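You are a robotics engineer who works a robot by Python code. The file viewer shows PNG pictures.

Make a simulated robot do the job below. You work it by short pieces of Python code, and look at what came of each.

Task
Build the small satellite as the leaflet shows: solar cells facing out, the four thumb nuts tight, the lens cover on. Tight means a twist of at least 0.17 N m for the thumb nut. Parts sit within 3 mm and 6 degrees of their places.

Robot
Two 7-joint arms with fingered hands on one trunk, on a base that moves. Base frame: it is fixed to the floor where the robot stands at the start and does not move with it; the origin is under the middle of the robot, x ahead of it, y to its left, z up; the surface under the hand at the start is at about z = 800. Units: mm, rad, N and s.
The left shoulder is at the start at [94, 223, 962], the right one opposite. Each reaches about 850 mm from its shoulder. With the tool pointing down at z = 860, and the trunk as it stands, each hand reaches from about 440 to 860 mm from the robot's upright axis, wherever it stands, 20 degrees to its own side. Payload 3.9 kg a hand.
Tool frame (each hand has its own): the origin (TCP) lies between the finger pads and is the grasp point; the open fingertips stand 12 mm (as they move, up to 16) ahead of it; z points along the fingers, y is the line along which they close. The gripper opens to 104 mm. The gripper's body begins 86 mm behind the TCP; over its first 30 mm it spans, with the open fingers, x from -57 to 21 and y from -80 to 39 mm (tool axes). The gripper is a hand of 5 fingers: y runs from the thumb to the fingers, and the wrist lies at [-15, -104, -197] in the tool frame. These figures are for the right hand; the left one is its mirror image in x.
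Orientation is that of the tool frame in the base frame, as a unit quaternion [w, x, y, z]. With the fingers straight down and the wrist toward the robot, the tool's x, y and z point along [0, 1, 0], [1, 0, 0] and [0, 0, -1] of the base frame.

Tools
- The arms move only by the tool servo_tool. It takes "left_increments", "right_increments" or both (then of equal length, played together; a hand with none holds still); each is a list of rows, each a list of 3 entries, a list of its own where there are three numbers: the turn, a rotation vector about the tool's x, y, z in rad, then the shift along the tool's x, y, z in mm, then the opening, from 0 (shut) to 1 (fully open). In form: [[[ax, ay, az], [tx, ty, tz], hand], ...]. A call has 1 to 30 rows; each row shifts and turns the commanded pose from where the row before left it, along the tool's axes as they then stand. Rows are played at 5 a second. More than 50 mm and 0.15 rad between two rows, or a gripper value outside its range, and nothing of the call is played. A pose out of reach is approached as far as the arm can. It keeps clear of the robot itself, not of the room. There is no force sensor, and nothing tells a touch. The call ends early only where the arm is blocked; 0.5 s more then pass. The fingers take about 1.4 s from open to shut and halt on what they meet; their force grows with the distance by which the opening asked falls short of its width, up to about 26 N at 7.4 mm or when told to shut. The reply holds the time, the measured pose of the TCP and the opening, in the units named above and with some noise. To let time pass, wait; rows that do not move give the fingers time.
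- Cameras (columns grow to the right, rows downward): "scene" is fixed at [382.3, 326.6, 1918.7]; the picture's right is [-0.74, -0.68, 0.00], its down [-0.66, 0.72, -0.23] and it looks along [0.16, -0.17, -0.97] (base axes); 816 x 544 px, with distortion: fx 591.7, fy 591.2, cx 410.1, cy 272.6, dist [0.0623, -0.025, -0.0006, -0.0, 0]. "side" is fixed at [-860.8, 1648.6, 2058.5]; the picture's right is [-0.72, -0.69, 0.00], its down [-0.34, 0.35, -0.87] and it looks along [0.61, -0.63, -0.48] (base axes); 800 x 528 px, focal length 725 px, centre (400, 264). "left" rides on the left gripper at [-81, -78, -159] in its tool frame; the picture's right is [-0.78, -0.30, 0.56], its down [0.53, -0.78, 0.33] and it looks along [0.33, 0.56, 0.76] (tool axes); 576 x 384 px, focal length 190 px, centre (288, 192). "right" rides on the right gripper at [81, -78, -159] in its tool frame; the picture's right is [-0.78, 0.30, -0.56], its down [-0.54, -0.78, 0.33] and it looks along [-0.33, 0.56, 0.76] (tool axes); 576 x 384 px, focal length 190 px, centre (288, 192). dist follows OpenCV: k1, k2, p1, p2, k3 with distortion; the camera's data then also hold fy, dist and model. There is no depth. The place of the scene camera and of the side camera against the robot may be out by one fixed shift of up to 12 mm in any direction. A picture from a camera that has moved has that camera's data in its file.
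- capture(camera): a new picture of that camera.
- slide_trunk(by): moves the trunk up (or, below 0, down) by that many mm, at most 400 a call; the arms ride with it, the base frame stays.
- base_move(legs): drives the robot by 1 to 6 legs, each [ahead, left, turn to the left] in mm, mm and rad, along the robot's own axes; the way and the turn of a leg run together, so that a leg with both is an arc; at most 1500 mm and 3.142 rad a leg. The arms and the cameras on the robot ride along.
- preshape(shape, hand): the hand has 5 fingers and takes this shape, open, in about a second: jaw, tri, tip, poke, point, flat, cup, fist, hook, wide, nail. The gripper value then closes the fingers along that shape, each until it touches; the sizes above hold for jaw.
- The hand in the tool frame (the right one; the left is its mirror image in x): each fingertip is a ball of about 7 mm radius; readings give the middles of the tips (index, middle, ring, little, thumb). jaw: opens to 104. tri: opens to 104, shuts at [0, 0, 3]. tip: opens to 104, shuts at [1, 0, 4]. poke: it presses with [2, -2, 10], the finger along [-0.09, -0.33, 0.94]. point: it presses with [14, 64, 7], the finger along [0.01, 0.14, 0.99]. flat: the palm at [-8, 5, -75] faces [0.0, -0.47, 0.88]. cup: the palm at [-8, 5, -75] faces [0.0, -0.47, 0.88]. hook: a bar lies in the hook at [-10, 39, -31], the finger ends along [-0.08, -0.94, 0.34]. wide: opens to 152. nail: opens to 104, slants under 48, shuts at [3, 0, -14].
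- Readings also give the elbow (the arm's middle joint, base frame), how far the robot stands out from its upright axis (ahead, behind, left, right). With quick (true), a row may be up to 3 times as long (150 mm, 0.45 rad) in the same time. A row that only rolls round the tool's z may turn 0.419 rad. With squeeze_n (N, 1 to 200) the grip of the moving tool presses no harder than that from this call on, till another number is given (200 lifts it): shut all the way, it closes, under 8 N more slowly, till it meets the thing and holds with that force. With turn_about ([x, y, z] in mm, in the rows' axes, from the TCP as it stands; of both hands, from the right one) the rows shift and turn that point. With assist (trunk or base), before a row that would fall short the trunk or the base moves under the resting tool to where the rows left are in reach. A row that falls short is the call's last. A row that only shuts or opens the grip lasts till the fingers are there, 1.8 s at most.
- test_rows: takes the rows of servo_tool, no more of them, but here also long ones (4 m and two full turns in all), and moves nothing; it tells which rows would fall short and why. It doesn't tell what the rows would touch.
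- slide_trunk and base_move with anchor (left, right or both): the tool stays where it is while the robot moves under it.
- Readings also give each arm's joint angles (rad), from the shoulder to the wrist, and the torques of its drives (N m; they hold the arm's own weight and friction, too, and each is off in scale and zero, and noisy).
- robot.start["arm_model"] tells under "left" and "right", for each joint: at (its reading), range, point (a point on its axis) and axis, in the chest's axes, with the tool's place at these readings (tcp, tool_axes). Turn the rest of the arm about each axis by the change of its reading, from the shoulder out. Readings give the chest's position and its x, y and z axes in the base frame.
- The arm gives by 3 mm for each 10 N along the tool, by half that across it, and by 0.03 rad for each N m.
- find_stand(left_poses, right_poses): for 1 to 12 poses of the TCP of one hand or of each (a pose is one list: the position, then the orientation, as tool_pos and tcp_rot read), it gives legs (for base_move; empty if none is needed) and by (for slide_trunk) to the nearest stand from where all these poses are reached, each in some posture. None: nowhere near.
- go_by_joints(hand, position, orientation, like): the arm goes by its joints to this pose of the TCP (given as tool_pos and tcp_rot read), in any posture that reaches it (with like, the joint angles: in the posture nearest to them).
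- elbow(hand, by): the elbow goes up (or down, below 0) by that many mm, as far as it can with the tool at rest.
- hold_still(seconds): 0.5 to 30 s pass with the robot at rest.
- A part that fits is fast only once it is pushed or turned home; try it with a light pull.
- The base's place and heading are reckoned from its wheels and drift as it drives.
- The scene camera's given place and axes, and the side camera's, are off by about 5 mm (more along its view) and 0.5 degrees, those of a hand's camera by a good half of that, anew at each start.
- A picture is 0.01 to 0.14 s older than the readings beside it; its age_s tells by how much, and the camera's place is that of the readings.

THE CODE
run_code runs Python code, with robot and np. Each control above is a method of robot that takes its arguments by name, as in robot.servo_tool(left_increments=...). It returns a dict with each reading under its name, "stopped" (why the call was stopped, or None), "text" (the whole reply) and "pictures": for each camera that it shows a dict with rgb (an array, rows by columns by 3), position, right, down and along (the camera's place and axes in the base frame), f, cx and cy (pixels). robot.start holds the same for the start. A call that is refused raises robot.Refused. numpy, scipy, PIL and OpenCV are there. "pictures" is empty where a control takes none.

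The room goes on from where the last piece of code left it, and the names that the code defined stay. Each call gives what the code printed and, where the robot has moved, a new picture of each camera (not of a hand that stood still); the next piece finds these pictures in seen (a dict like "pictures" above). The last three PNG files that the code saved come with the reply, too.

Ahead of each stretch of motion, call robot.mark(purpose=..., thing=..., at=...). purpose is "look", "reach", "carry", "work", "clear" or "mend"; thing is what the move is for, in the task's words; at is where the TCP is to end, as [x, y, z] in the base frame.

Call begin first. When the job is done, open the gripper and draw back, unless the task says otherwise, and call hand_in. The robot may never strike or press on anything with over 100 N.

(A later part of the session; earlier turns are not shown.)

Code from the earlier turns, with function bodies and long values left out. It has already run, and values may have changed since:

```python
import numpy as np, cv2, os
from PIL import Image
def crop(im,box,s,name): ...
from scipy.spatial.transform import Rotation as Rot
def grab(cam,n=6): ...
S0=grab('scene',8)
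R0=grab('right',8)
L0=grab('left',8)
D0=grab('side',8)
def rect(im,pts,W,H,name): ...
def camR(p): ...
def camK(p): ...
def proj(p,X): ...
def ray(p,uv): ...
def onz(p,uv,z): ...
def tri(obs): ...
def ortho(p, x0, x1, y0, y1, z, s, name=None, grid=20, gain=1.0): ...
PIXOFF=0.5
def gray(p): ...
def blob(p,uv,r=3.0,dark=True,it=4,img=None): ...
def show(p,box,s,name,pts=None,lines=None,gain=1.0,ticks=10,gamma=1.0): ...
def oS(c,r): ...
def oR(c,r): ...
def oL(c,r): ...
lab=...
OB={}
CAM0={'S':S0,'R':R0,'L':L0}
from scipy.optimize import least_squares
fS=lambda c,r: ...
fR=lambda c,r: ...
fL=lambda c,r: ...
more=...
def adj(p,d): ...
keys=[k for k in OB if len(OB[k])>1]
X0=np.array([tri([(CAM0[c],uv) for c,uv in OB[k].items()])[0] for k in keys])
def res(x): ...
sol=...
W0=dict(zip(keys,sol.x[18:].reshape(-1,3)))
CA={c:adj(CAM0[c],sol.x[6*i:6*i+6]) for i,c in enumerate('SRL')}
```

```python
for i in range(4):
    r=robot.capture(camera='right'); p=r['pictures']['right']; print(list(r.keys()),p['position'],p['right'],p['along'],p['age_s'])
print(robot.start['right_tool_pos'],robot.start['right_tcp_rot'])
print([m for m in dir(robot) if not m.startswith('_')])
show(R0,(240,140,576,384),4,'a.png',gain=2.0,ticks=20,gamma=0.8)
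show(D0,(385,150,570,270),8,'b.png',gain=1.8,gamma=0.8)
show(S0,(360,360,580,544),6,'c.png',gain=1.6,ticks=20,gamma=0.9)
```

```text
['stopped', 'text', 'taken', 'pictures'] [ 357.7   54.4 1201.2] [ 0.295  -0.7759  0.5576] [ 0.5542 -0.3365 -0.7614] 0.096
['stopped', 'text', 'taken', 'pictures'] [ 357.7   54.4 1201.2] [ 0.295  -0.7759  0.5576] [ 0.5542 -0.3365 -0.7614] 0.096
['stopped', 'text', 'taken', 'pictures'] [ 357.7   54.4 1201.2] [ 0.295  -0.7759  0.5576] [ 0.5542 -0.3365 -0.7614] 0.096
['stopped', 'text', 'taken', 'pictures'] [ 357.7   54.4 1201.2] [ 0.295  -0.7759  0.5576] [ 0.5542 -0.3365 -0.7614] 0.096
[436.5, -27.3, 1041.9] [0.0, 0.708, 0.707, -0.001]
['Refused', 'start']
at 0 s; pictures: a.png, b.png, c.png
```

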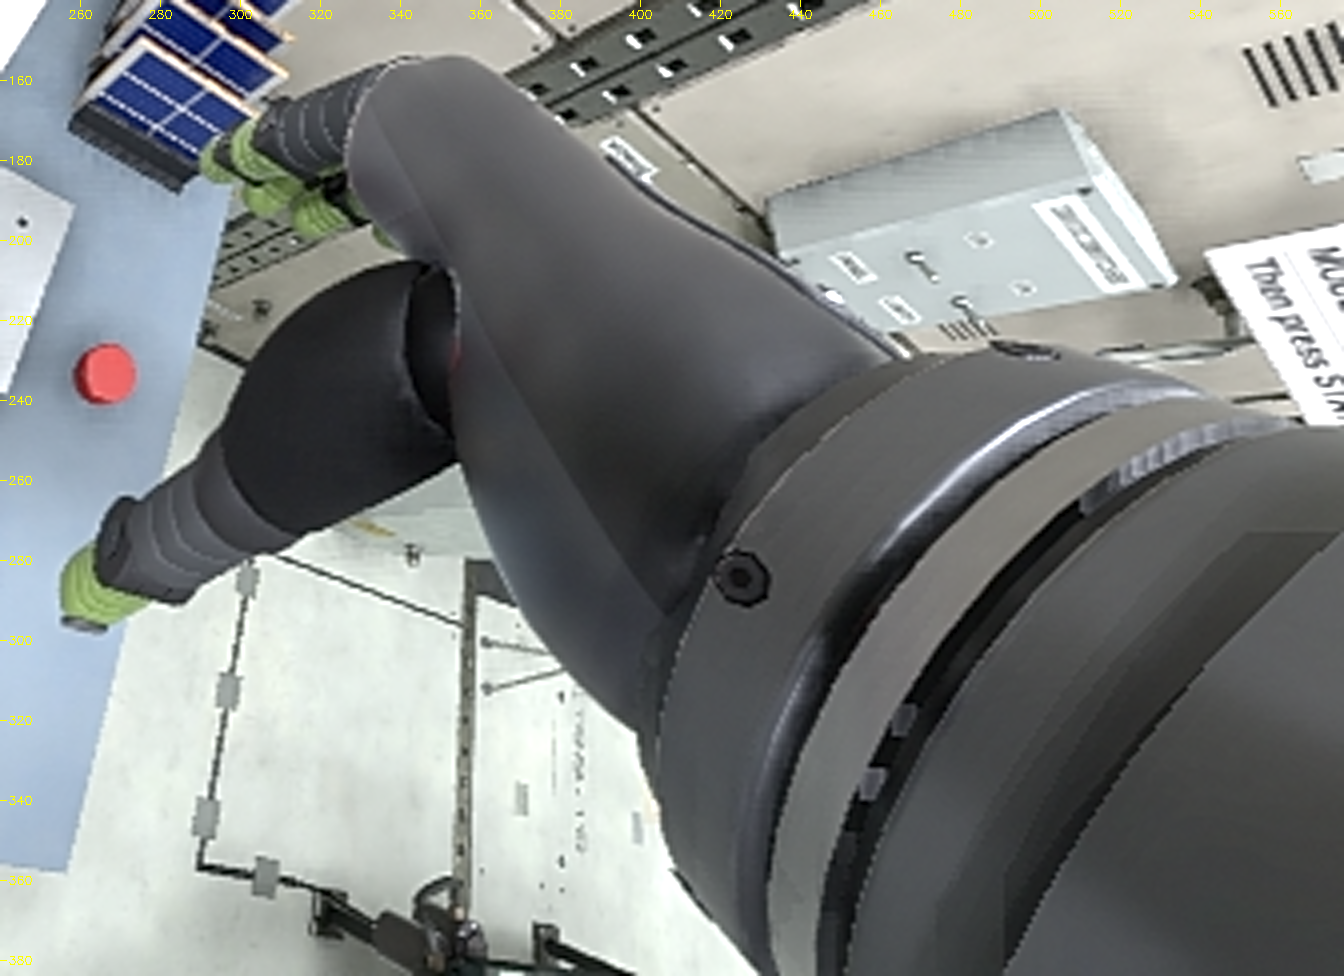

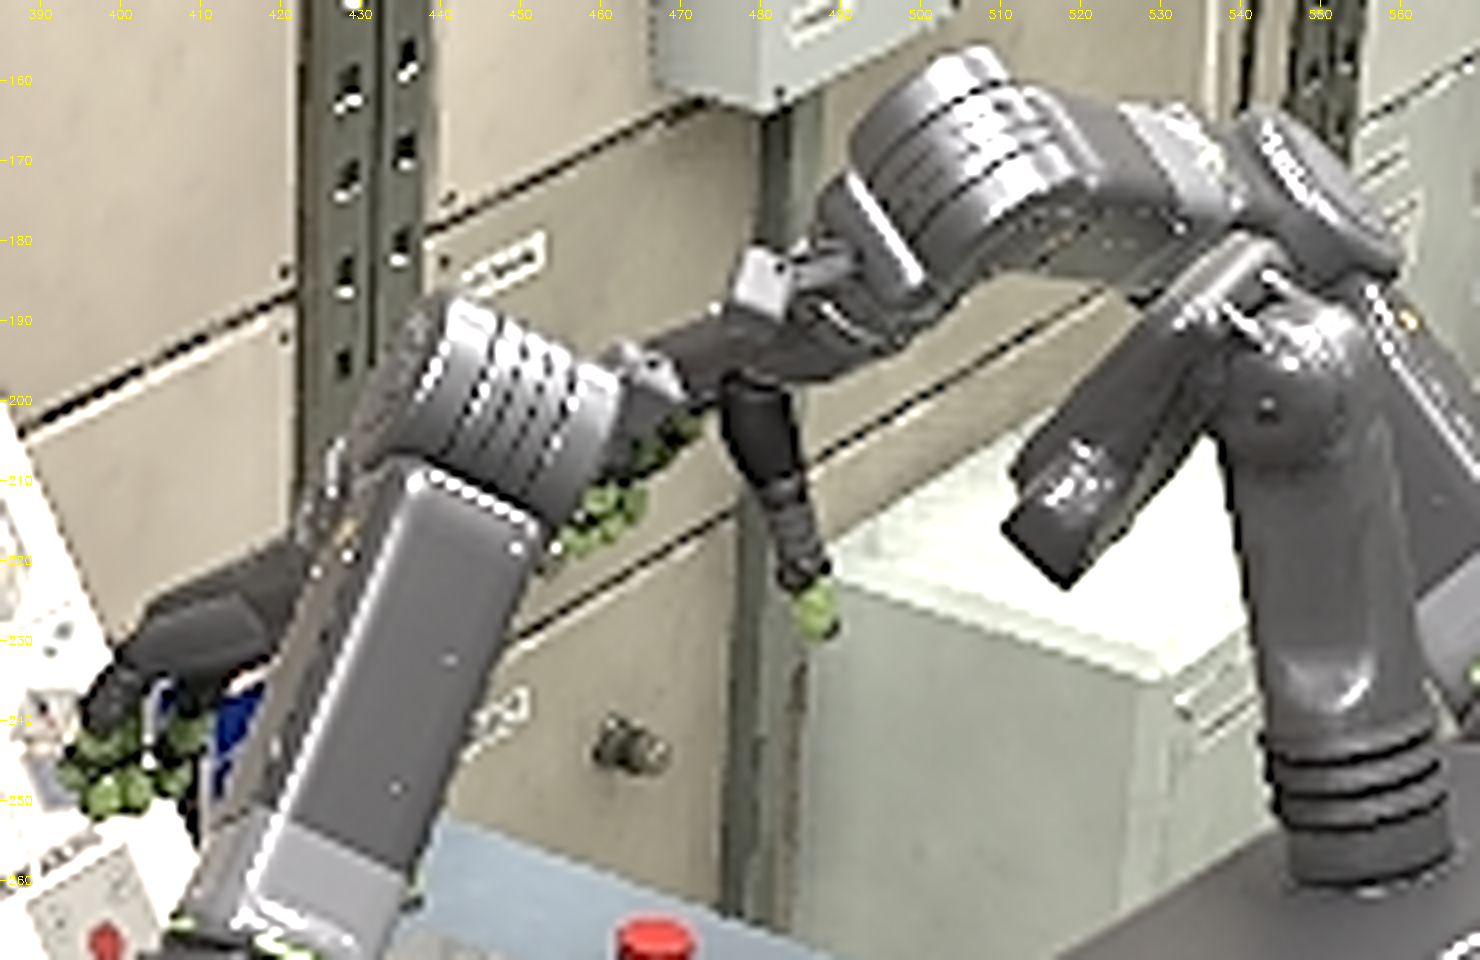

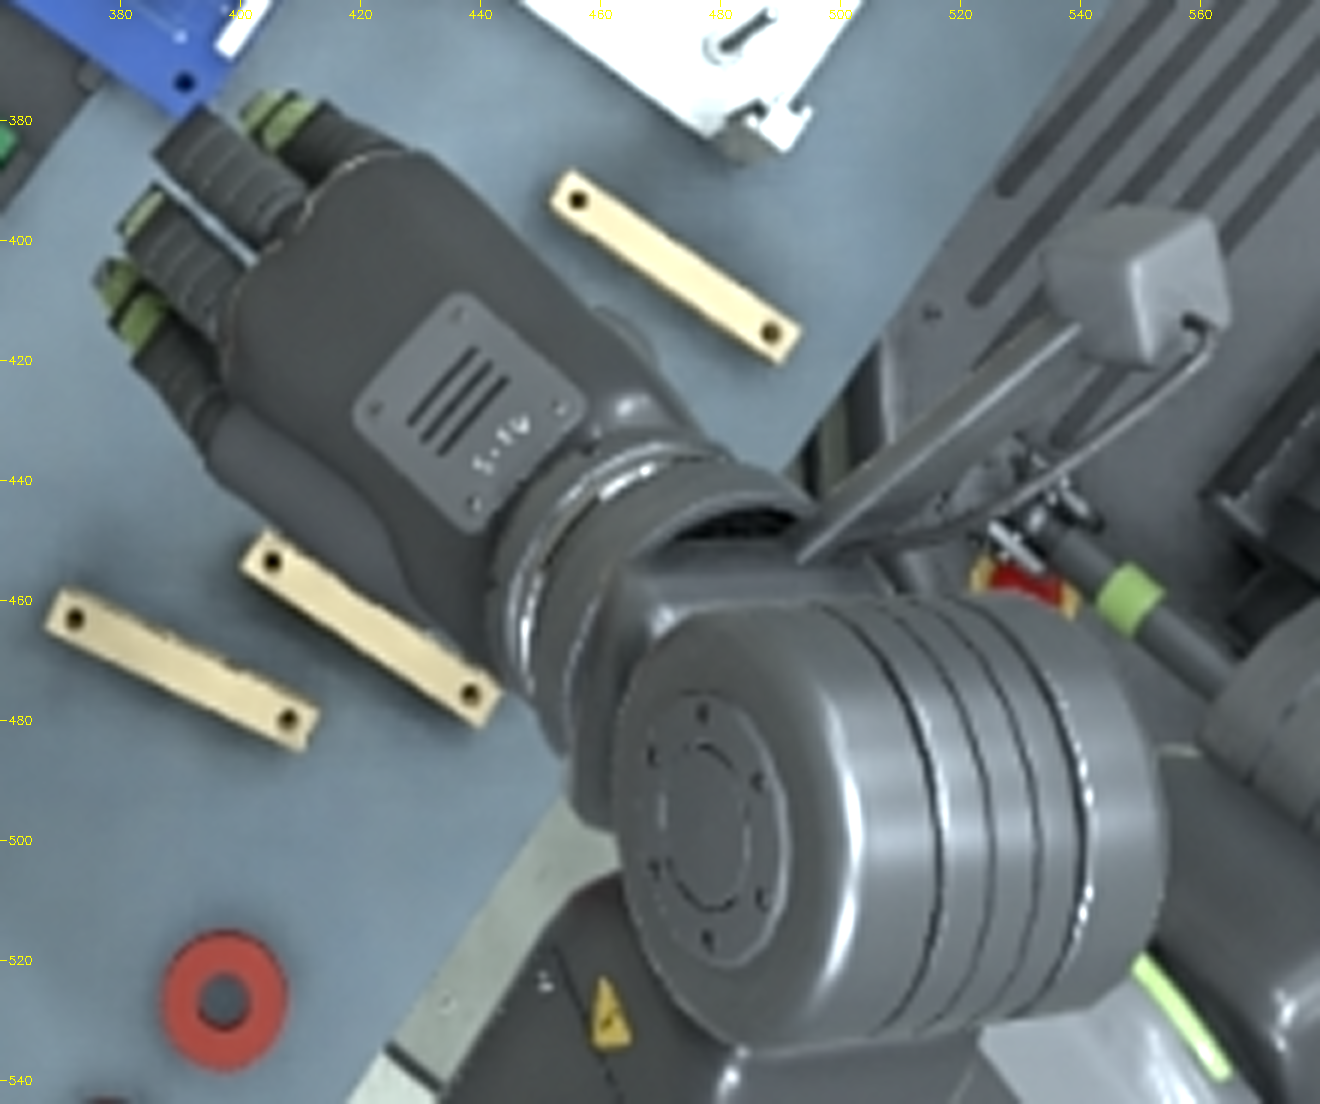

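```python
a=robot.capture(camera='right')['pictures']['right']['rgb'].astype(float); b=robot.capture(camera='right')['pictures']['right']['rgb'].astype(float); print('noise',(a-b).std())
AM=robot.start['arm_model']
def rodr(ax,t):
    K=np.array([[0,-ax[2],ax[1]],[ax[2],0,-ax[0]],[-ax[1],ax[0],0]]); return np.eye(3)+np.sin(t)*K+(1-np.cos(t))*K@K
MOD={}
for h in ('left','right'):
    m=AM[h]; ax=np.array(m['axis']); ax/=np.linalg.norm(ax,axis=1)[:,None]
    MOD[h]=dict(at=np.array(m['at']),ax=ax,pt=np.array(m['point']),tcp=np.array(m['tcp']),R=np.array(m['tool_axes']).T,rng=np.array(m['range']))
def fk(h,q,jac=False):
    m=MOD[h]; R=np.eye(3); t=np.zeros(3); P=[];A=[]
    for i in range(7):
        P.append(R@m['pt'][i]+t); A.append(R@m['ax'][i])
        Ri=rodr(m['ax'][i],q[i]-m['at'][i]); t=t+R@(m['pt'][i]-Ri@m['pt'][i]); R=R@Ri
    p=R@m['tcp']+t; Rt=R@m['R']; P=np.array(P);A=np.array(A)
    if jac: return p,Rt,np.r_[np.cross(A,p-P).T,A.T],P
    return p,Rt,P
def ik(h,p,R,q0,chest,it=80,center=0.0):
    cp,cR=chest; p=cR.T@(np.array(p)-cp); R=cR.T@R; q=np.array(q0,float); rng=MOD[h]['rng']
    mid=rng.mean(1); half=(rng[:,1]-rng[:,0])/2
    for k in range(it):
        pp,RR,J,P=fk(h,q,True)
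        e=np.r_[(p-pp)/300,Rot.from_matrix(R@RR.T).as_rotvec()]; J=J.copy(); J[:3]/=300
        n=np.linalg.norm(e)
        if n>0.4: e*=0.4/n
        free=np.ones(7,bool)
        for _ in range(3):
            Jf=J*free; Ji=Jf.T@np.linalg.inv(Jf@Jf.T+1e-3*np.eye(6)); dq=Ji@e
            if center and k<it-10:
                s=(q-mid)/half; dq+=(np.eye(7)*free-Ji@Jf)@(-center*s**5)
            bad=((q+dq<rng[:,0])|(q+dq>rng[:,1]))&free&((q<=rng[:,0]+1e-6)|(q>=rng[:,1]-1e-6))
            if not bad.any(): break
            free&=~bad
        q=np.clip(q+dq,rng[:,0],rng[:,1])
        if n<1e-3 and not center: break
    pp,RR,P=fk(h,q)
    err=np.linalg.norm(p-pp)+300*np.linalg.norm(Rot.from_matrix(R@RR.T).as_rotvec())
    marg=np.min(np.minimum(q-rng[:,0],rng[:,1]-q))
    return q,err,marg,(P@cR.T+cp)
def Rdown(yaw): # yaw in degrees: direction of tool y in the base frame
    c,s=np.cos(np.radians(yaw)),np.sin(np.radians(yaw))
    return np.array([[-s,c,0],[c,s,0],[0,0,-1.]]).T
def quat(R): q=Rot.from_matrix(R).as_quat(); return [q[3],q[0],q[1],q[2]]
def qR(q): return Rot.from_quat([q[1],q[2],q[3],q[0]]).as_matrix()
st=robot.start
ch0=(np.array(st['chest position']),np.array(st['chest axes']).T)
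for h in ('left','right'):
    p,R,P=fk(h,st[h+'_joint angles']); print(h,ch0[1]@p+ch0[0],st[h+'_tool_pos']); print((P@ch0[1].T+ch0[0]).round())
def chestat(dx,dy,dz,pitch,yaw=0):
    Rz=Rot.from_euler('z',yaw,degrees=True).as_matrix()
    return (np.array([dx,dy,0])+Rz@np.array([57.8,0,976.8+dz]),Rz@Rot.from_euler('y',pitch,degrees=True).as_matrix())
import time; t0=time.time()
for dz,pitch in ((0,17),(150,17),(280,10)):
  for X in (390,480,560,650,750):
    ch=chestat(0,0,dz,pitch); out=[]
    for z in (830,950):
        ok=[]
        for sgn in (1,-1):
            q=st['right_joint angles']; 
            for yaw in range(45,45+sgn*200,sgn*15):
                q,err,mg,P=ik('right',[X,0,z],Rdown(yaw),q,ch,it=40,center=0.3)
                if err>3: break
                ok.append((yaw,round(mg,2)))
        ok=sorted(set(ok)); out.append((ok[0][0],ok[-1][0],dict(ok).get(0),dict(ok).get(90)) if ok else None)
    print(dz,X,out)
print(time.time()-t0)
```

```text
noise 1.1000288674224532
left [ 362.58987027  301.34077512 1074.33760517] [366.4, 303.6, 1077.0]
[[  94.  154.  962.]
 [  94.  223.  962.]
 [ 122.  314.  985.]
 [ 194.  521. 1057.]
 [ 220.  465. 1134.]
 [ 258.  317. 1271.]
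 [ 291.  317. 1228.]]
right [ 433.7471152   -28.7438974  1039.42453759] [436.5, -27.3, 1041.9]
[[  94. -154.  962.]
 [  94. -223.  962.]
 [ 177. -256. 1003.]
 [ 372. -315. 1109.]
 [ 370. -229. 1158.]
 [ 329.  -44. 1237.]
 [ 362.  -44. 1193.]]
0 390 [(-150, 75, np.float64(0.2), None), (-150, 75, np.float64(0.37), None)]
0 480 [(-150, 60, np.float64(0.44), None), (-120, 60, np.float64(0.44), None)]
0 560 [(-120, 60, np.float64(0.62), None), (-90, 45, np.float64(0.51), None)]
0 650 [(-75, 45, np.float64(0.64), None), (-60, 45, np.float64(0.6), None)]
0 750 [None, None]
150 390 [(-150, 75, np.float64(0.22), None), (-150, 75, np.float64(0.18), None)]
150 480 [(-150, 60, np.float64(0.46), None), (-150, 60, np.float64(0.43), None)]
150 560 [(-150, 60, np.float64(0.59), None), (-135, 60, np.float64(0.64), None)]
150 650 [(-75, 45, np.float64(0.62), None), (-75, 45, np.float64(0.65), None)]
150 750 [None, None]
280 390 [(-150, 90, np.float64(0.22), np.float64(0.15)), (-150, 105, np.float64(0.23), np.float64(0.0))]
280 480 [(-150, 90, np.float64(0.24), np.float64(0.0)), (-150, 75, np.float64(0.47), None)]
280 560 [(-105, 75, np.float64(0.32), None), (-150, 60, np.float64(0.56), None)]
280 650 [(-60, 45, np.float64(0.46), None), (-75, 45, np.float64(0.62), None)]
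280 750 [None, None]
12.287808895111084
at 0 s; pictures: none, as the robot has not moved
```

```python
rs=np.random.RandomState(0)
def ikall(h,p,R,ch,n=8):
    rng=MOD[h]['rng']; out=[]
    for i in range(n):
        q0=np.array([rs.uniform(0.5,2.6),rs.uniform(0.2,1.6),rs.uniform(-1.8,0),rs.uniform(0.8,2),rs.uniform(-2.5,2.5),rs.choice([-1.2,1.2]),rs.uniform(-2.5,2.5)])
        q,err,mg,P=ik(h,p,R,q0,ch,it=45,center=0.3)
        if err<2: out.append((mg,q,P))
    return out
t0=time.time()
for dz in (0,200):
  ch=chestat(0,0,dz,17)
  for X in (450,560):
    for yaw in (-135,-90,0,45,90,135,180):
        o=ikall('right',[X,0,900],Rdown(yaw),ch,10)
        s=''
        for sg in (1,-1):
            oo=[x for x in o if x[1][5]*sg>0]
            if oo:
                b=max(oo,key=lambda x:x[0]); s+=f" | mg {b[0]:.2f} q {b[1].round(1)} elb {b[2][3].round()}"
        print(dz,X,yaw,s)
print(time.time()-t0)
```

```text
0 450 -135  | mg 0.00 q [ 2.5 -0.1 -2.   1.2 -0.6  2.   0.4] elb [ 368. -179. 1136.] | mg 0.00 q [ 2.5 -0.1 -2.   1.2  2.5 -2.  -2.8] elb [ 368. -179. 1137.]
0 450 -90  | mg 0.09 q [ 2.6 -0.1 -1.9  1.5 -1.   1.9 -0.3] elb [ 346. -177. 1166.] | mg 0.14 q [ 2.6 -0.1 -2.   1.5  2.2 -1.9  2.8] elb [ 334. -169. 1179.]
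0 450 0  | mg 0.43 q [ 2.4  0.3 -1.6  2.1 -1.7  1.5 -1.4] elb [ 364. -316. 1125.] | mg 0.43 q [ 2.4  0.3 -1.6  2.1  1.4 -1.6  1.7] elb [ 367. -316. 1119.]
0 450 45  | mg 0.42 q [ 2.1  0.6 -1.4  2.1 -1.7  1.3 -2.3] elb [ 370. -382. 1043.] | mg 0.42 q [ 2.1  0.5 -1.3  2.1  1.4 -1.3  0.8] elb [ 376. -379. 1028.]
0 450 90  | mg 0.31 q [ 2.4  0.6 -1.8  1.8 -0.8  0.9  2.7] elb [ 343. -382. 1106.] | mg 0.67 q [ 1.9  0.5 -1.2  1.8  1.9 -1.3 -0.2] elb [ 384. -376.  991.]
0 450 135  | mg 0.56 q [ 2.2  0.4 -1.6  1.5 -0.7  1.4  1.9] elb [ 389. -327. 1063.] | mg 0.36 q [ 1.9  0.3 -1.2  1.5  2.2 -1.6 -1. ] elb [ 408. -316.  987.]
0 450 180  | mg 0.15 q [ 2.3  0.1 -1.8  1.2 -0.6  1.9  1.2] elb [ 397. -244. 1087.] | mg 0.03 q [ 2.1  0.1 -1.5  1.2  2.4 -2.  -1.8] elb [ 412. -246. 1039.]
0 560 -135 
0 560 -90  | mg 0.01 q [ 2.4 -0.2 -2.   1.  -1.2  2.  -0.6] elb [ 370. -142. 1119.] | mg 0.00 q [ 2.4 -0.2 -2.   1.   2.  -2.   2.5] elb [ 372. -144. 1116.]
0 560 0  | mg 0.56 q [ 2.3  0.3 -1.7  1.7 -1.8  1.4 -1.7] elb [ 382. -309. 1094.] | mg 0.49 q [ 2.2  0.3 -1.6  1.7  1.3 -1.5  1.4] elb [ 390. -310. 1076.]
0 560 45  | mg 0.35 q [ 2.1  0.5 -1.4  1.7 -1.6  1.2 -2.6] elb [ 385. -359. 1032.] | mg 0.82 q [ 2.1  0.5 -1.5  1.7  1.5 -1.2  0.5] elb [ 382. -359. 1041.]
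0 560 90  | mg 0.56 q [ 2.2  0.4 -1.7  1.4 -0.8  1.1  2.4] elb [ 383. -337. 1069.] | mg 0.58 q [ 1.9  0.4 -1.2  1.4  1.8 -1.4 -0.5] elb [ 406. -325.  977.]
0 560 135  | mg 0.29 q [ 2.1  0.1 -1.7  0.9 -0.7  1.7  1.6] elb [ 409. -249. 1051.] | mg 0.17 q [ 2.   0.1 -1.3  0.9  2.1 -1.8 -1.4] elb [ 419. -244. 1007.]
0 560 180 
200 450 -135  | mg 0.22 q [ 2.  -0.1 -2.   1.3 -1.   1.8  0.5] elb [ 418. -185. 1199.]
200 450 -90  | mg 0.27 q [ 2.1 -0.1 -2.   1.6 -1.3  1.7 -0. ] elb [ 410. -167. 1231.] | mg 0.00 q [ 2.3 -0.3 -2.3  1.6  2.1 -1.5  3. ] elb [ 376. -120. 1293.]
200 450 0  | mg 0.36 q [ 2.   0.3 -2.   2.2 -2.2  1.5 -1.1] elb [ 413. -289. 1207.] | mg 0.36 q [ 1.8  0.3 -1.8  2.2  0.8 -1.6  1.9] elb [ 411. -307. 1143.]
200 450 45  | mg 0.34 q [ 1.9  0.6 -1.8  2.2 -2.3  1.  -2.1] elb [ 383. -380. 1164.] | mg 0.34 q [ 1.7  0.6 -1.6  2.2  0.9 -1.1  1. ] elb [ 376. -387. 1116.]
200 450 90  | mg 0.26 q [ 2.3  0.4 -2.3  1.9 -0.9  0.3  2.5] elb [ 382. -337. 1273.] | mg 0.59 q [ 1.7  0.6 -1.5  1.9  1.6 -0.9 -0.3] elb [ 371. -392. 1109.]
200 450 135  | mg 0.74 q [ 1.8  0.4 -1.6  1.6 -1.1  1.3  1.8] elb [ 401. -334. 1126.] | mg 0.59 q [ 1.6  0.4 -1.4  1.6  1.9 -1.4 -1.2] elb [ 394. -331. 1079.]
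200 450 180  | mg 0.39 q [ 1.9  0.1 -1.8  1.3 -0.9  1.6  1.1] elb [ 421. -249. 1163.] | mg 0.27 q [ 1.8  0.2 -1.6  1.3  2.1 -1.7 -1.9] elb [ 419. -255. 1123.]
200 560 -135  | mg 0.00 q [ 1.9 -0.3 -2.   0.6 -1.2  2.   0. ] elb [ 404. -118. 1154.]
200 560 -90  | mg 0.19 q [ 2.  -0.2 -2.   1.1 -1.5  1.8 -0.4] elb [ 412. -150. 1194.] | mg 0.16 q [ 2.  -0.2 -2.   1.1  1.6 -1.8  2.7] elb [ 414. -153. 1187.]
200 560 0  | mg 0.63 q [ 1.9  0.3 -1.9  1.8 -2.2  1.3 -1.5] elb [ 412. -303. 1182.] | mg 0.57 q [ 1.8  0.3 -1.7  1.8  0.8 -1.4  1.6] elb [ 409. -312. 1131.]
200 560 45  | mg 0.00 q [ 0.9 -0.  -0.4  1.8 -2.7  1.7  3. ] elb [ 299. -211.  905.] | mg 0.75 q [ 1.7  0.5 -1.6  1.8  1.1 -0.9  0.6] elb [ 388. -366. 1125.]
200 560 90  | mg 0.84 q [ 1.7  0.4 -1.5  1.4  1.8 -1.  -0.7] elb [ 393. -347. 1105.]
200 560 135  | mg 0.55 q [ 1.8  0.2 -1.7  1.  -0.9  1.5  1.5] elb [ 419. -262. 1138.] | mg 0.39 q [ 1.6  0.2 -1.3  1.   1.9 -1.6 -1.6] elb [ 413. -259. 1091.]
200 560 180  | mg 0.07 q [ 1.8 -0.2 -1.8  0.5 -1.   1.9  0.7] elb [ 413. -149. 1139.] | mg 0.01 q [ 1.8 -0.2 -1.6  0.5  1.9 -2.  -2.4] elb [ 412. -150. 1125.]
9.671297073364258
at 0 s; pictures: none, as the robot has not moved
```

```python
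print(onz(CA['S'],(164.8,452.8),809))
def seed(h,br,yaw):
    y=np.radians(yaw if h=='right' else -yaw)
    if br=='A': q=np.array([2.1,0.3,-1.7,1.7,-1.7,1.4,-1.5-0.8*y])
    else: q=np.array([2.0,0.3,-1.5,1.7,1.4,-1.4,1.4-1.0*y])
    if h=='left': q[4:]*=-1
    return q
q,err,mg,P=ik('left',[366,303,1077],Rdown(0),seed('left','A',0),ch0,center=0.3); print(q.round(2),err)
def marg(h,br,p,yaw,ch):
    q,err,mg,P=ik(h,p,Rdown(yaw),seed(h,br,yaw),ch,it=40,center=0.3)
    return (round(float(mg),2) if err<2 else -round(float(err)))
T=[('Lgreen','left',(534,393,811),5),('Lframe','left',(390,147,950),6),('Lframe lo','left',(390,147,860),6),
('Lsp1-','left',(321,239,822),-82),('Lsp1+','left',(321,239,822),98),('Lsp5-','left',(353,422,822),-72),('Lsp5+','left',(353,422,822),108),
('LspR-','left',(393,113,950),-84),('LspR+','left',(393,113,950),96),('LspL-','left',(386,180,950),-84),('LspL+','left',(386,180,950),96),('Lnut4','left',(690,650,808),35),
('Rsp0','right',(369,-16,822),5),('RspR+','right',(393,113,950),96),('RspR-','right',(393,113,950),-84),('Rpan4','right',(775,-55,990),6),('Rnear','right',(337,141,1010),6),('Rright','right',(395,94,1010),96),('Rfar','right',(442,152,1010),186),('Rleft','right',(384,199,1010),-84),('Rnut','right',(325,-63,808),45)]
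cands=[(0,0,0),(0,0,200),(-50,140,0),(-50,140,200),(-110,140,200),(0,170,200)]
print(cands)
for n,h,p,yaw in T:
    print(f'{n:10s}',[ (marg(h,'A',p,yaw,chestat(*c,17)),marg(h,'B',p,yaw,chestat(*c,17))) for c in cands])
```

```text
[668.45983038 667.49974641 809.        ]
[ 2.6   1.19 -1.15  2.03  1.83 -2.    0.9 ] 1.1235182238266285e-13
[(0, 0, 0), (0, 0, 200), (-50, 140, 0), (-50, 140, 200), (-110, 140, 200), (0, 170, 200)]
Lgreen     [(0.54, 0.54), (0.65, 0.49), (0.57, 0.57), (0.68, 0.37), (0.93, 0.5), (0.49, 0.27)]
Lframe     [(0.14, 0.14), (-35, -35), (0.35, 0.38), (0.31, 0.31), (0.45, 0.48), (0.26, 0.26)]
Lframe lo  [(-11, -11), (-6, -6), (0.36, 0.36), (0.33, 0.37), (0.43, 0.54), (0.26, 0.32)]
Lsp1-      [(0.11, 0.11), (0.21, 0.22), (0.17, 0.02), (0.28, 0.19), (0.48, 0.28), (0.13, 0.13)]
Lsp1+      [(-11, 0.05), (-81, 0.17), (0.0, 0.24), (-123, 0.36), (-70, 0.33), (-174, 0.38)]
Lsp5-      [(0.57, -249), (0.62, 0.24), (0.38, -146), (0.47, -108), (0.67, 0.1), (0.27, -76)]
Lsp5+      [(-129, 0.23), (-68, 0.33), (-43, 0.08), (-5, 0.26), (-48, 0.27), (0.17, 0.27)]
LspR-      [(0.44, 0.18), (0.24, 0.17), (0.65, 0.21), (0.54, 0.23), (0.77, 0.21), (0.41, 0.0)]
LspR+      [(0.1, 0.02), (0.0, 0.31), (0.01, 0.0), (0.0, 0.21), (0.05, 0.16), (-23, 0.14)]
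LspL-      [(0.44, 0.29), (0.24, 0.24), (0.61, 0.2), (0.43, 0.05), (0.67, 0.28), (0.29, 0.0)]
LspL+      [(0.08, 0.0), (-3, 0.27), (0.08, 0.02), (0.0, 0.27), (0.02, 0.22), (0.0, 0.28)]
Lnut4      [(0.11, -3), (-134, -22), (0.69, 0.52), (0.43, 0.43), (-209, -140), (1.01, 0.72)]
Rsp0       [(0.09, 0.09), (0.19, 0.2), (0.0, 0.0), (0.09, 0.12), (0.21, 0.3), (-14, -12)]
RspR+      [(-134, 0.58), (-202, 0.62), (-98, 0.55), (-33, 0.56), (-51, 0.77), (-48, 0.35)]
RspR-      [(-4, -4), (0.0, -33), (0.05, 0.09), (0.28, 0.0), (0.25, 0.15), (0.32, 0.0)]
Rpan4      [(-11, -11), (0.52, 0.53), (-47, -54), (-4, 0.26), (-71, -180), (0.27, 0.88)]
Rnear      [(0.29, 0.31), (0.18, 0.19), (0.34, 0.32), (0.16, 0.16), (0.32, 0.32), (-10, -10)]
Rright     [(-256, 0.57), (-230, 0.59), (-95, 0.44), (-133, 0.56), (-70, 0.68), (-115, 0.35)]
Rfar       [(-55, -62), (-90, 0.01), (-47, -52), (-152, 0.04), (0.0, 0.0), (-419, 0.14)]
Rleft      [(-102, -102), (-90, -98), (0.0, 0.0), (0.14, 0.07), (0.12, 0.12), (0.22, 0.0)]
Rnut       [(-50, -50), (0.03, 0.03), (-4, -4), (0.14, 0.14), (0.32, 0.32), (0.05, 0.05)]
at 0 s; pictures: none, as the robot has not moved
```

```python
def seed(h,br,yaw):
    y=np.radians(yaw if h=='right' else -yaw)
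    if br=='A': return np.array([2.1,0.3,-1.7,1.7,-1.7,1.4,-1.5-0.8*y])
    return np.array([2.0,0.3,-1.5,1.7,1.4,-1.4,1.4-1.0*y])
pose=lambda p,yaw:[float(x) for x in list(p)+quat(Rdown(yaw))]
Lp=[pose(p,y) for n,h,p,y in T if h=='left' and not n.endswith('+')]
Rp=[pose(p,y) for n,h,p,y in T if h=='right']
for a,b in ((Lp,Rp),(Lp,None),(None,Rp),(None,Rp[3:8])):
    kw={}
    if a: kw['left_poses']=a
    if b: kw['right_poses']=b
    try: print(robot.find_stand(**kw)['text'])
    except Exception as e: print(e)
show(R0,(0,30,210,200),7,'a.png',gain=2.2,gamma=0.8)
show(L0,(275,130,400,245),11,'b.png',gain=2.0,gamma=0.8)
show(S0,(290,260,460,435),8,'c.png',gain=1.8,gamma=0.8)
```

```text
legs: [[75.0, 150.0, 0.0]]
by: 200.0
legs: [[0.0, 150.0, 0.0]]
by: 0.0
legs: [[75.0, 150.0, 0.0]]
by: 200.0
legs: [[75.0, 75.0, 0.0], [0.0, 0.0, 0.262]]
by: 100.0
at 0 s; pictures: scene, side, a.png, b.png, c.png
```

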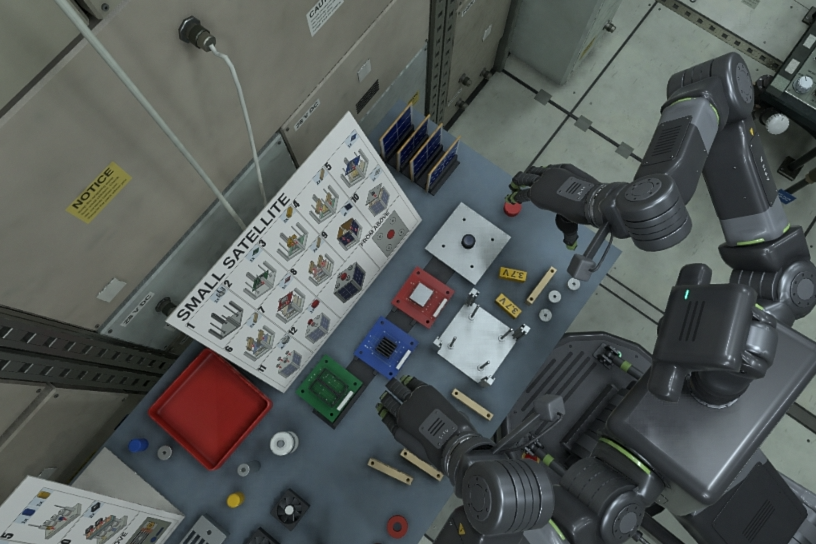

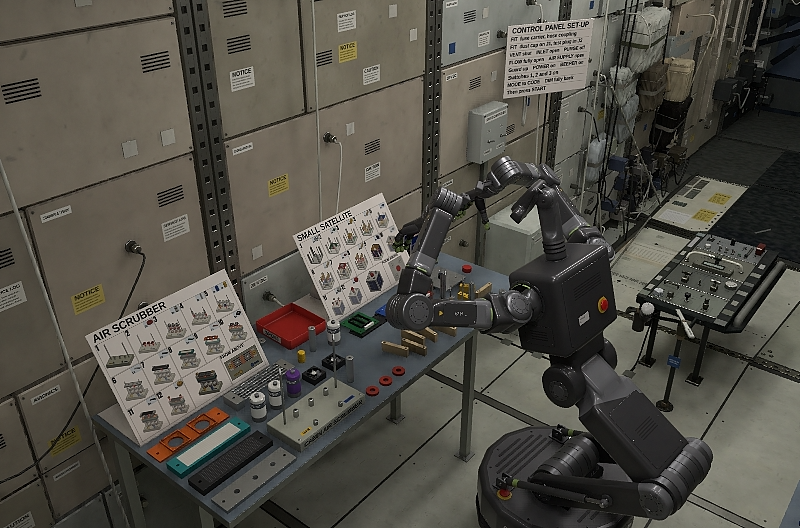

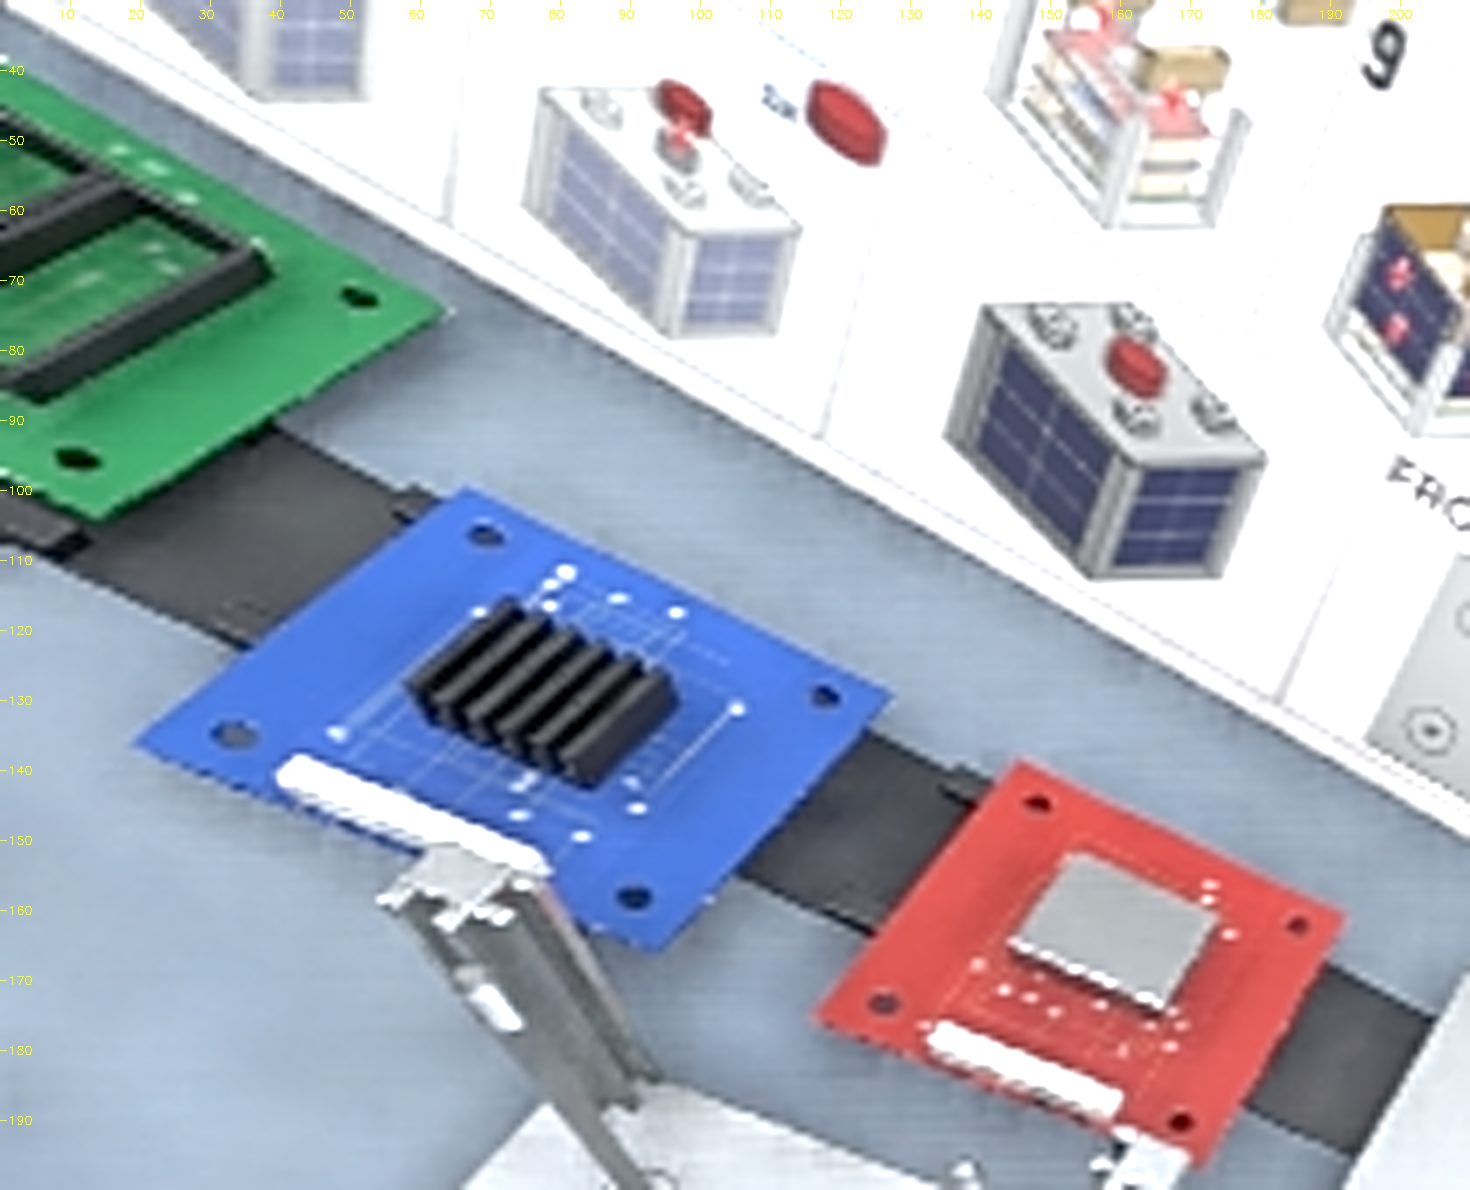

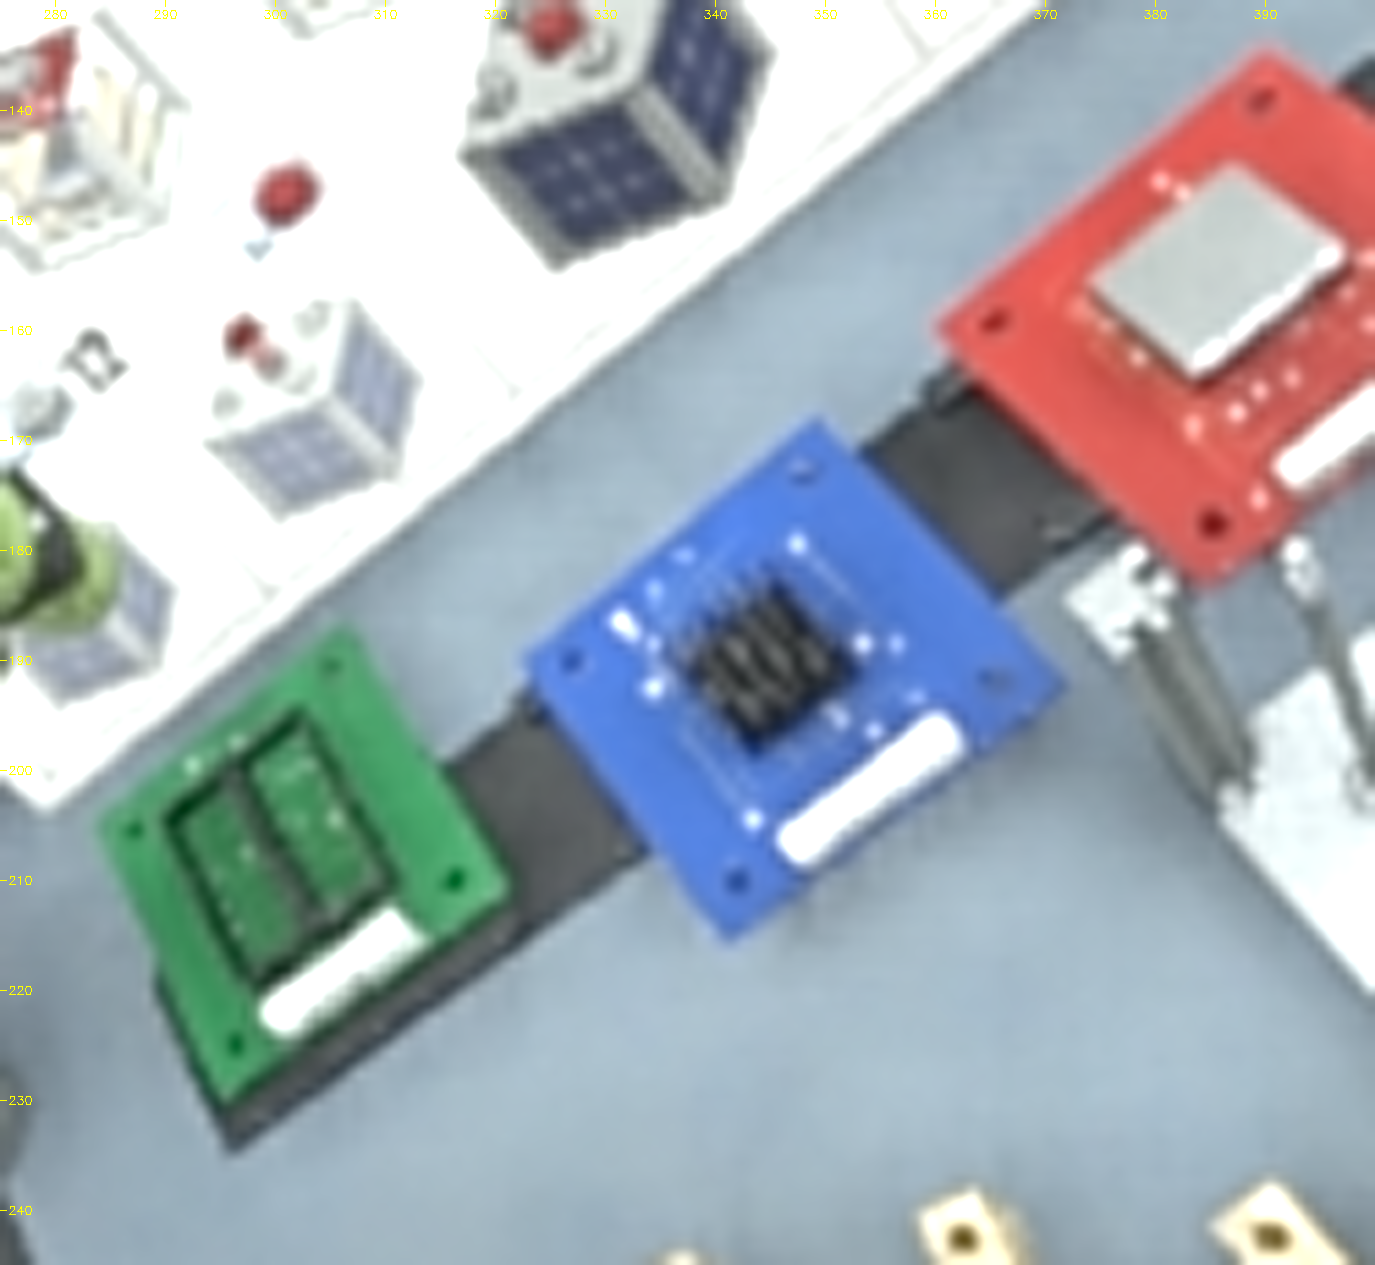

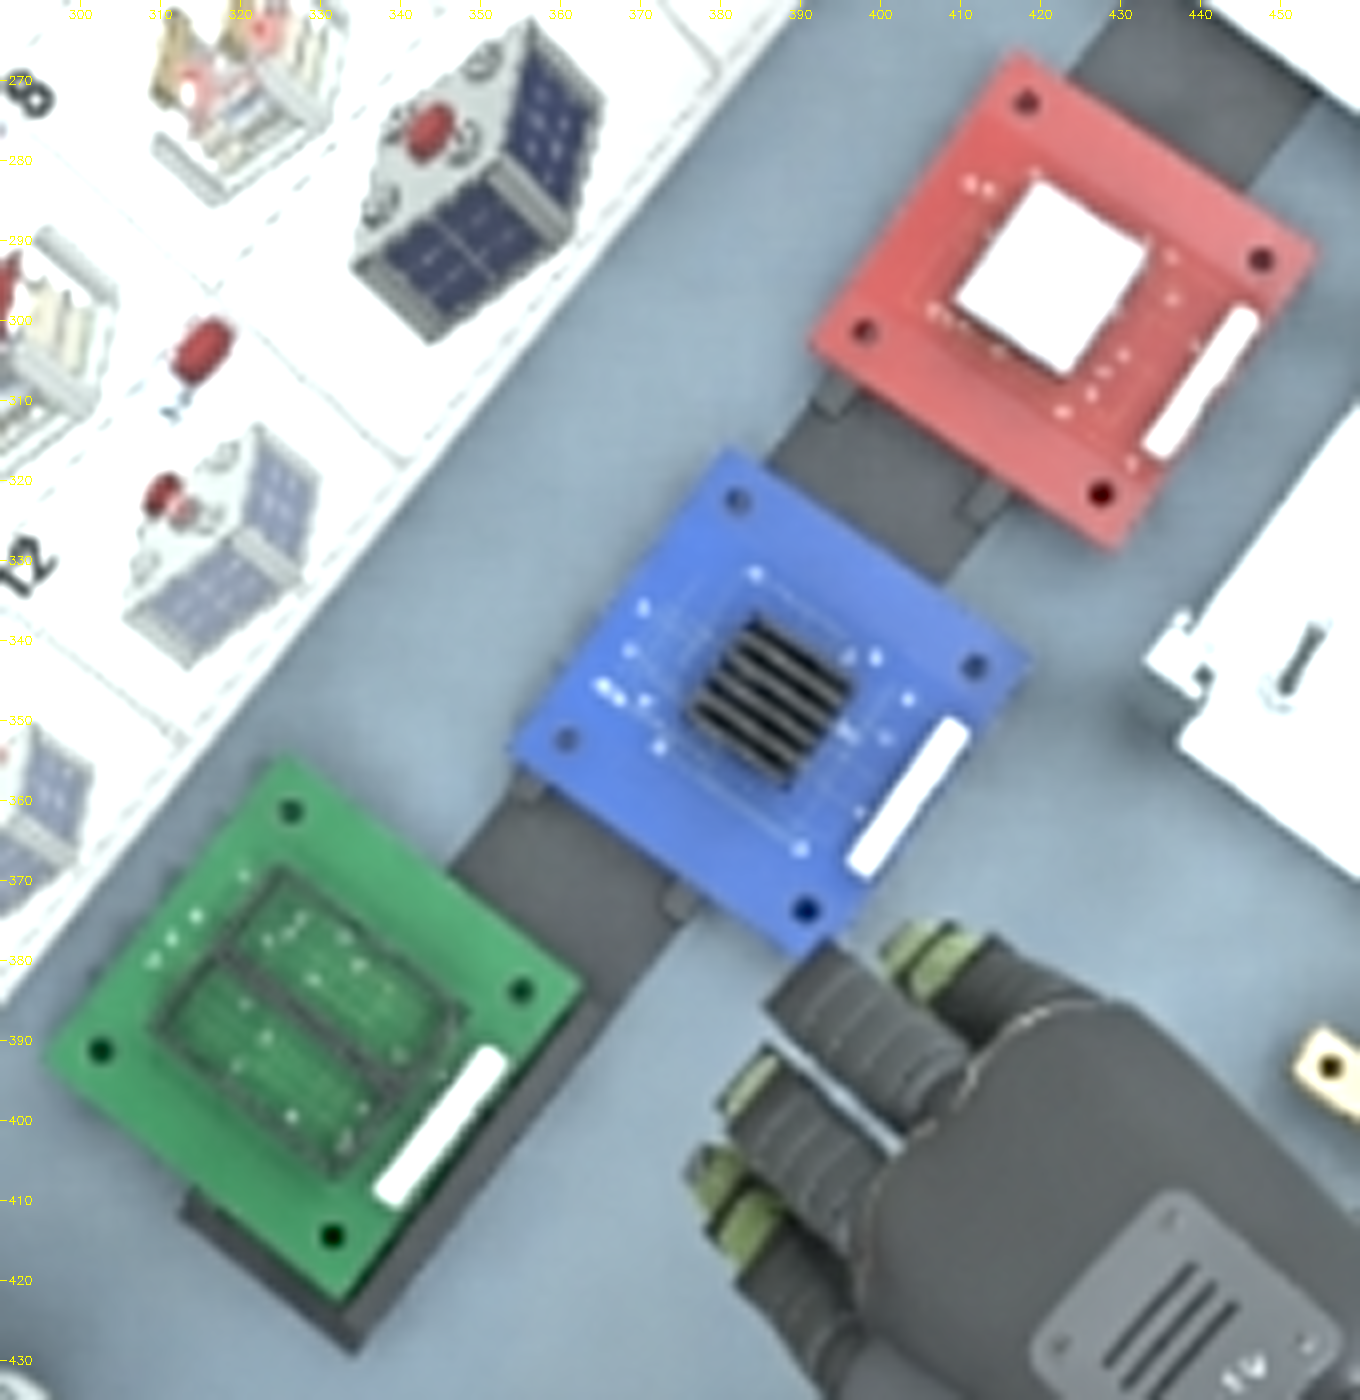

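```python
LOG=[]
ST=dict(robot.start)
def upd(r):
    global ST
    ST={**ST,**{k:v for k,v in r.items() if k!='pictures'}}
    LOG.append({k:v for k,v in r.items() if k!='pictures'}); return r
robot.mark(purpose='reach',thing='green board',at=[540,393,812])
r=upd(robot.slide_trunk(by=200,anchor='both')); print(r['text'])
```

```text
t: 3.6
left_tool_pos: [362.5, 302.8, 1076.1]
left_tcp_rot: [0.001, 0.707, 0.707, -0.002]
left_grip_width: 103.5
left_shape: jaw
left_fingertips: [[-5.0, 58.2, 3.3], [11.0, 58.8, 3.6], [28.3, 60.0, 0.4], [42.4, 57.4, -18.8], [0.4, -58.7, 2.0]]
left_joint angles: [1.946, 1.456, -1.56, 2.382, 1.335, -1.396, 0.948]
left_joint torques: [6.48, -4.54, 6.16, -2.38, -0.49, 0.46, -0.02]
left_elbow: [68.5, 547.9, 1201.6]
right_tool_pos: [435.8, -26.4, 1040.7]
right_tcp_rot: [0.0, 0.708, 0.707, -0.002]
right_grip_width: 103.6
right_shape: jaw
right_fingertips: [[6.0, 58.2, 3.1], [-11.3, 59.0, 4.2], [-28.1, 58.3, 0.2], [-42.1, 57.2, -19.7], [-0.4, -59.0, 1.7]]
right_joint angles: [1.724, 0.445, -1.522, 2.046, -2.072, 1.625, -1.566]
right_joint torques: [12.5, -0.31, 9.3, -0.91, -0.76, 0.05, -0.04]
right_elbow: [324.0, -346.2, 1221.8]
trunk travel left (down, up): [-300.0, 91.0]
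robot x, y, heading: [-0.3, 0.7, 0.002]
stands out: [512.0, 369.0, 615.0, 404.0]
chest position: [-20.6, 1.8, 1187.1]
chest axes: [[0.9994, -0.0001, -0.0335], [0.0, 1.0, -0.0014], [0.0335, 0.0014, 0.9994]]
at 4 s; pictures: scene, side
```

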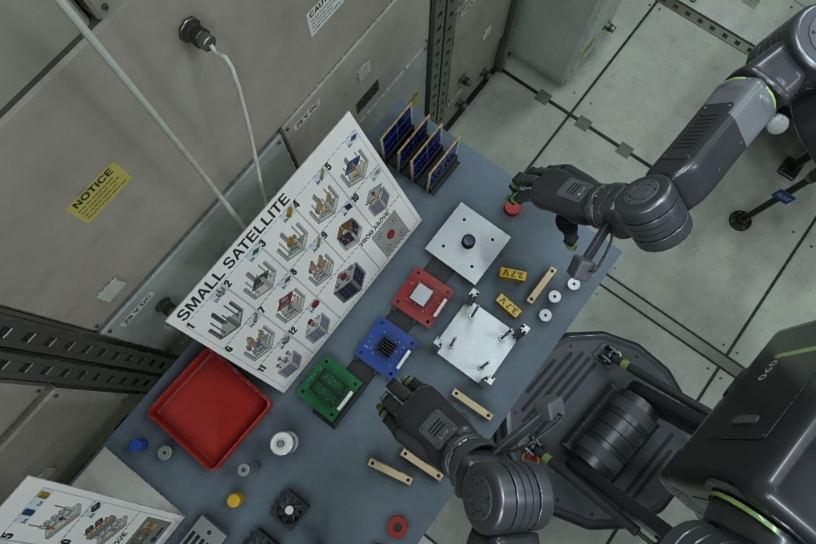

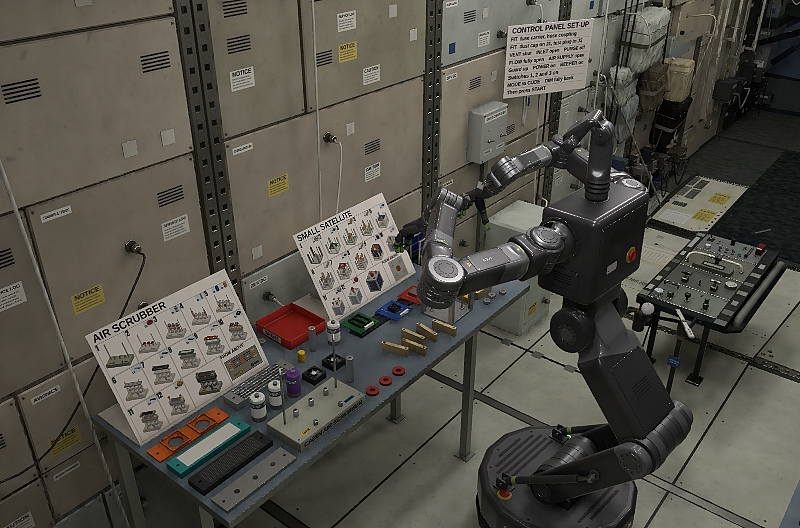

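```python
def chestnow(dx=0,dy=0,yaw=0):
    Rz=Rot.from_euler('z',yaw,degrees=True).as_matrix()
    return (np.array([dx,dy,0])+Rz@np.array(ST['chest position']),Rz@np.array(ST['chest axes']).T)
T=[('Lgreen','left','B',(540,393,811),-85),('Lred','left','B',(521,150,811),-82),('Lred0','left','B',(521,150,811),8),('Lframe','left','B',(390,147,950),-84),('Lframe lo','left','B',(390,147,860),-84),
('Lsp1','left','B',(321,239,822),-82),('Lsp5','left','B',(353,422,822),-72),('LspR','left','B',(393,113,950),-84),('LspL','left','B',(386,180,950),-84),('Lnut4','left','B',(668,667,808),0),
('Rbat2','right','A',(420,0,812),-59),('RbatL','right','A',(390,159,950),-84),('Rbat1','right','B',(388,53,812),90),('RbatR','right','B',(390,135,950),96),
('Rsp0','right','B',(369,-16,822),5),('RspR+','right','B',(393,113,950),96),('Rpan4','right','B',(775,-55,990),6),('Rpan4lo','right','B',(775,-55,890),6),('Rnear','right','B',(337,141,1010),6),('Rright','right','B',(395,94,1010),96),('Rfar','right','B',(442,152,1010),186),('Rfarlo','right','B',(442,152,910),186),('Rleft','right','B',(384,199,1010),-84),('Rnut','right','B',(325,-63,808),90)]
cands=[(0,150,0),(40,150,0),(75,150,0),(75,190,0),(60,150,6),(100,150,0)]
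print(cands)
for n,h,br,p,yaw in T:
    print(f'{n:10s}',[marg(h,br,p,yaw,chestnow(*c)) for c in cands])
D1=grab('side',4); S1=grab('scene',4)
for uv in [(467,457),(395,421)]: print('leg',onz(D1,uv,0))
for uv in [(540,340),(575,333),(610,340),(500,430),(510,400)]: print(onz(S1,uv,200))
show(D1,(330,290,720,528),4,'a.png',gain=1.6,ticks=20)
```

```text
[(0, 150, 0), (40, 150, 0), (75, 150, 0), (75, 190, 0), (60, 150, 6), (100, 150, 0)]
Lgreen     [0.75, 0.83, 0.9, 0.94, 0.8, 0.95]
Lred       [0.73, 0.82, 0.88, 0.77, 0.71, 0.85]
Lred0      [0.62, 0.54, 0.47, 0.45, 0.54, 0.42]
Lframe     [0.6, 0.45, 0.33, 0.39, 0.46, 0.24]
Lframe lo  [0.67, 0.53, 0.41, 0.47, 0.54, 0.33]
Lsp1       [0.4, 0.27, 0.17, 0.19, 0.28, 0.1]
Lsp5       [0.56, 0.44, 0.34, 0.28, 0.45, 0.27]
LspR       [0.66, 0.51, 0.39, 0.47, 0.52, 0.31]
LspL       [0.55, 0.4, 0.27, 0.32, 0.41, 0.19]
Lnut4      [-57, 0.5, 0.82, 0.98, 0.46, 0.98]
Rbat2      [0.4, 0.37, 0.35, 0.33, 0.33, 0.32]
RbatL      [0.26, 0.25, 0.24, 0.35, 0.33, 0.22]
Rbat1      [0.71, 0.56, 0.44, 0.44, 0.41, 0.36]
RbatR      [0.67, 0.51, 0.38, 0.34, 0.35, 0.3]
Rsp0       [0.23, 0.11, 0.02, 0.01, 0.0, -13]
RspR+      [0.66, 0.5, 0.37, 0.34, 0.34, 0.28]
Rpan4      [-236, 0.56, 0.86, 0.89, 0.93, 0.91]
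Rpan4lo    [-444, 0.44, 0.83, 0.83, 0.91, 0.92]
Rnear      [0.19, 0.09, 0.01, -32, -6, -13]
Rright     [0.65, 0.49, 0.36, 0.34, 0.33, 0.27]
Rfar       [0.01, 0.1, 0.17, 0.17, 0.18, 0.21]
Rfarlo     [0.11, 0.2, 0.26, 0.26, 0.27, 0.3]
Rleft      [0.12, 0.03, 0.0, 0.0, 0.0, 0.0]
Rnut       [0.53, 0.4, 0.3, 0.35, 0.28, 0.23]
leg [435.52261089 -75.21411278   0.        ]
leg [788.2039282  -28.46062932   0.        ]
[249.87903252 -85.84081956 200.        ]
[ 188.65912888 -170.03745126  200.        ]
[ 102.40221987 -222.089557    200.        ]
[172.00475068 184.31946286 200.        ]
[204.08262759 102.85708229 200.        ]
at 4 s; pictures: a.png
```

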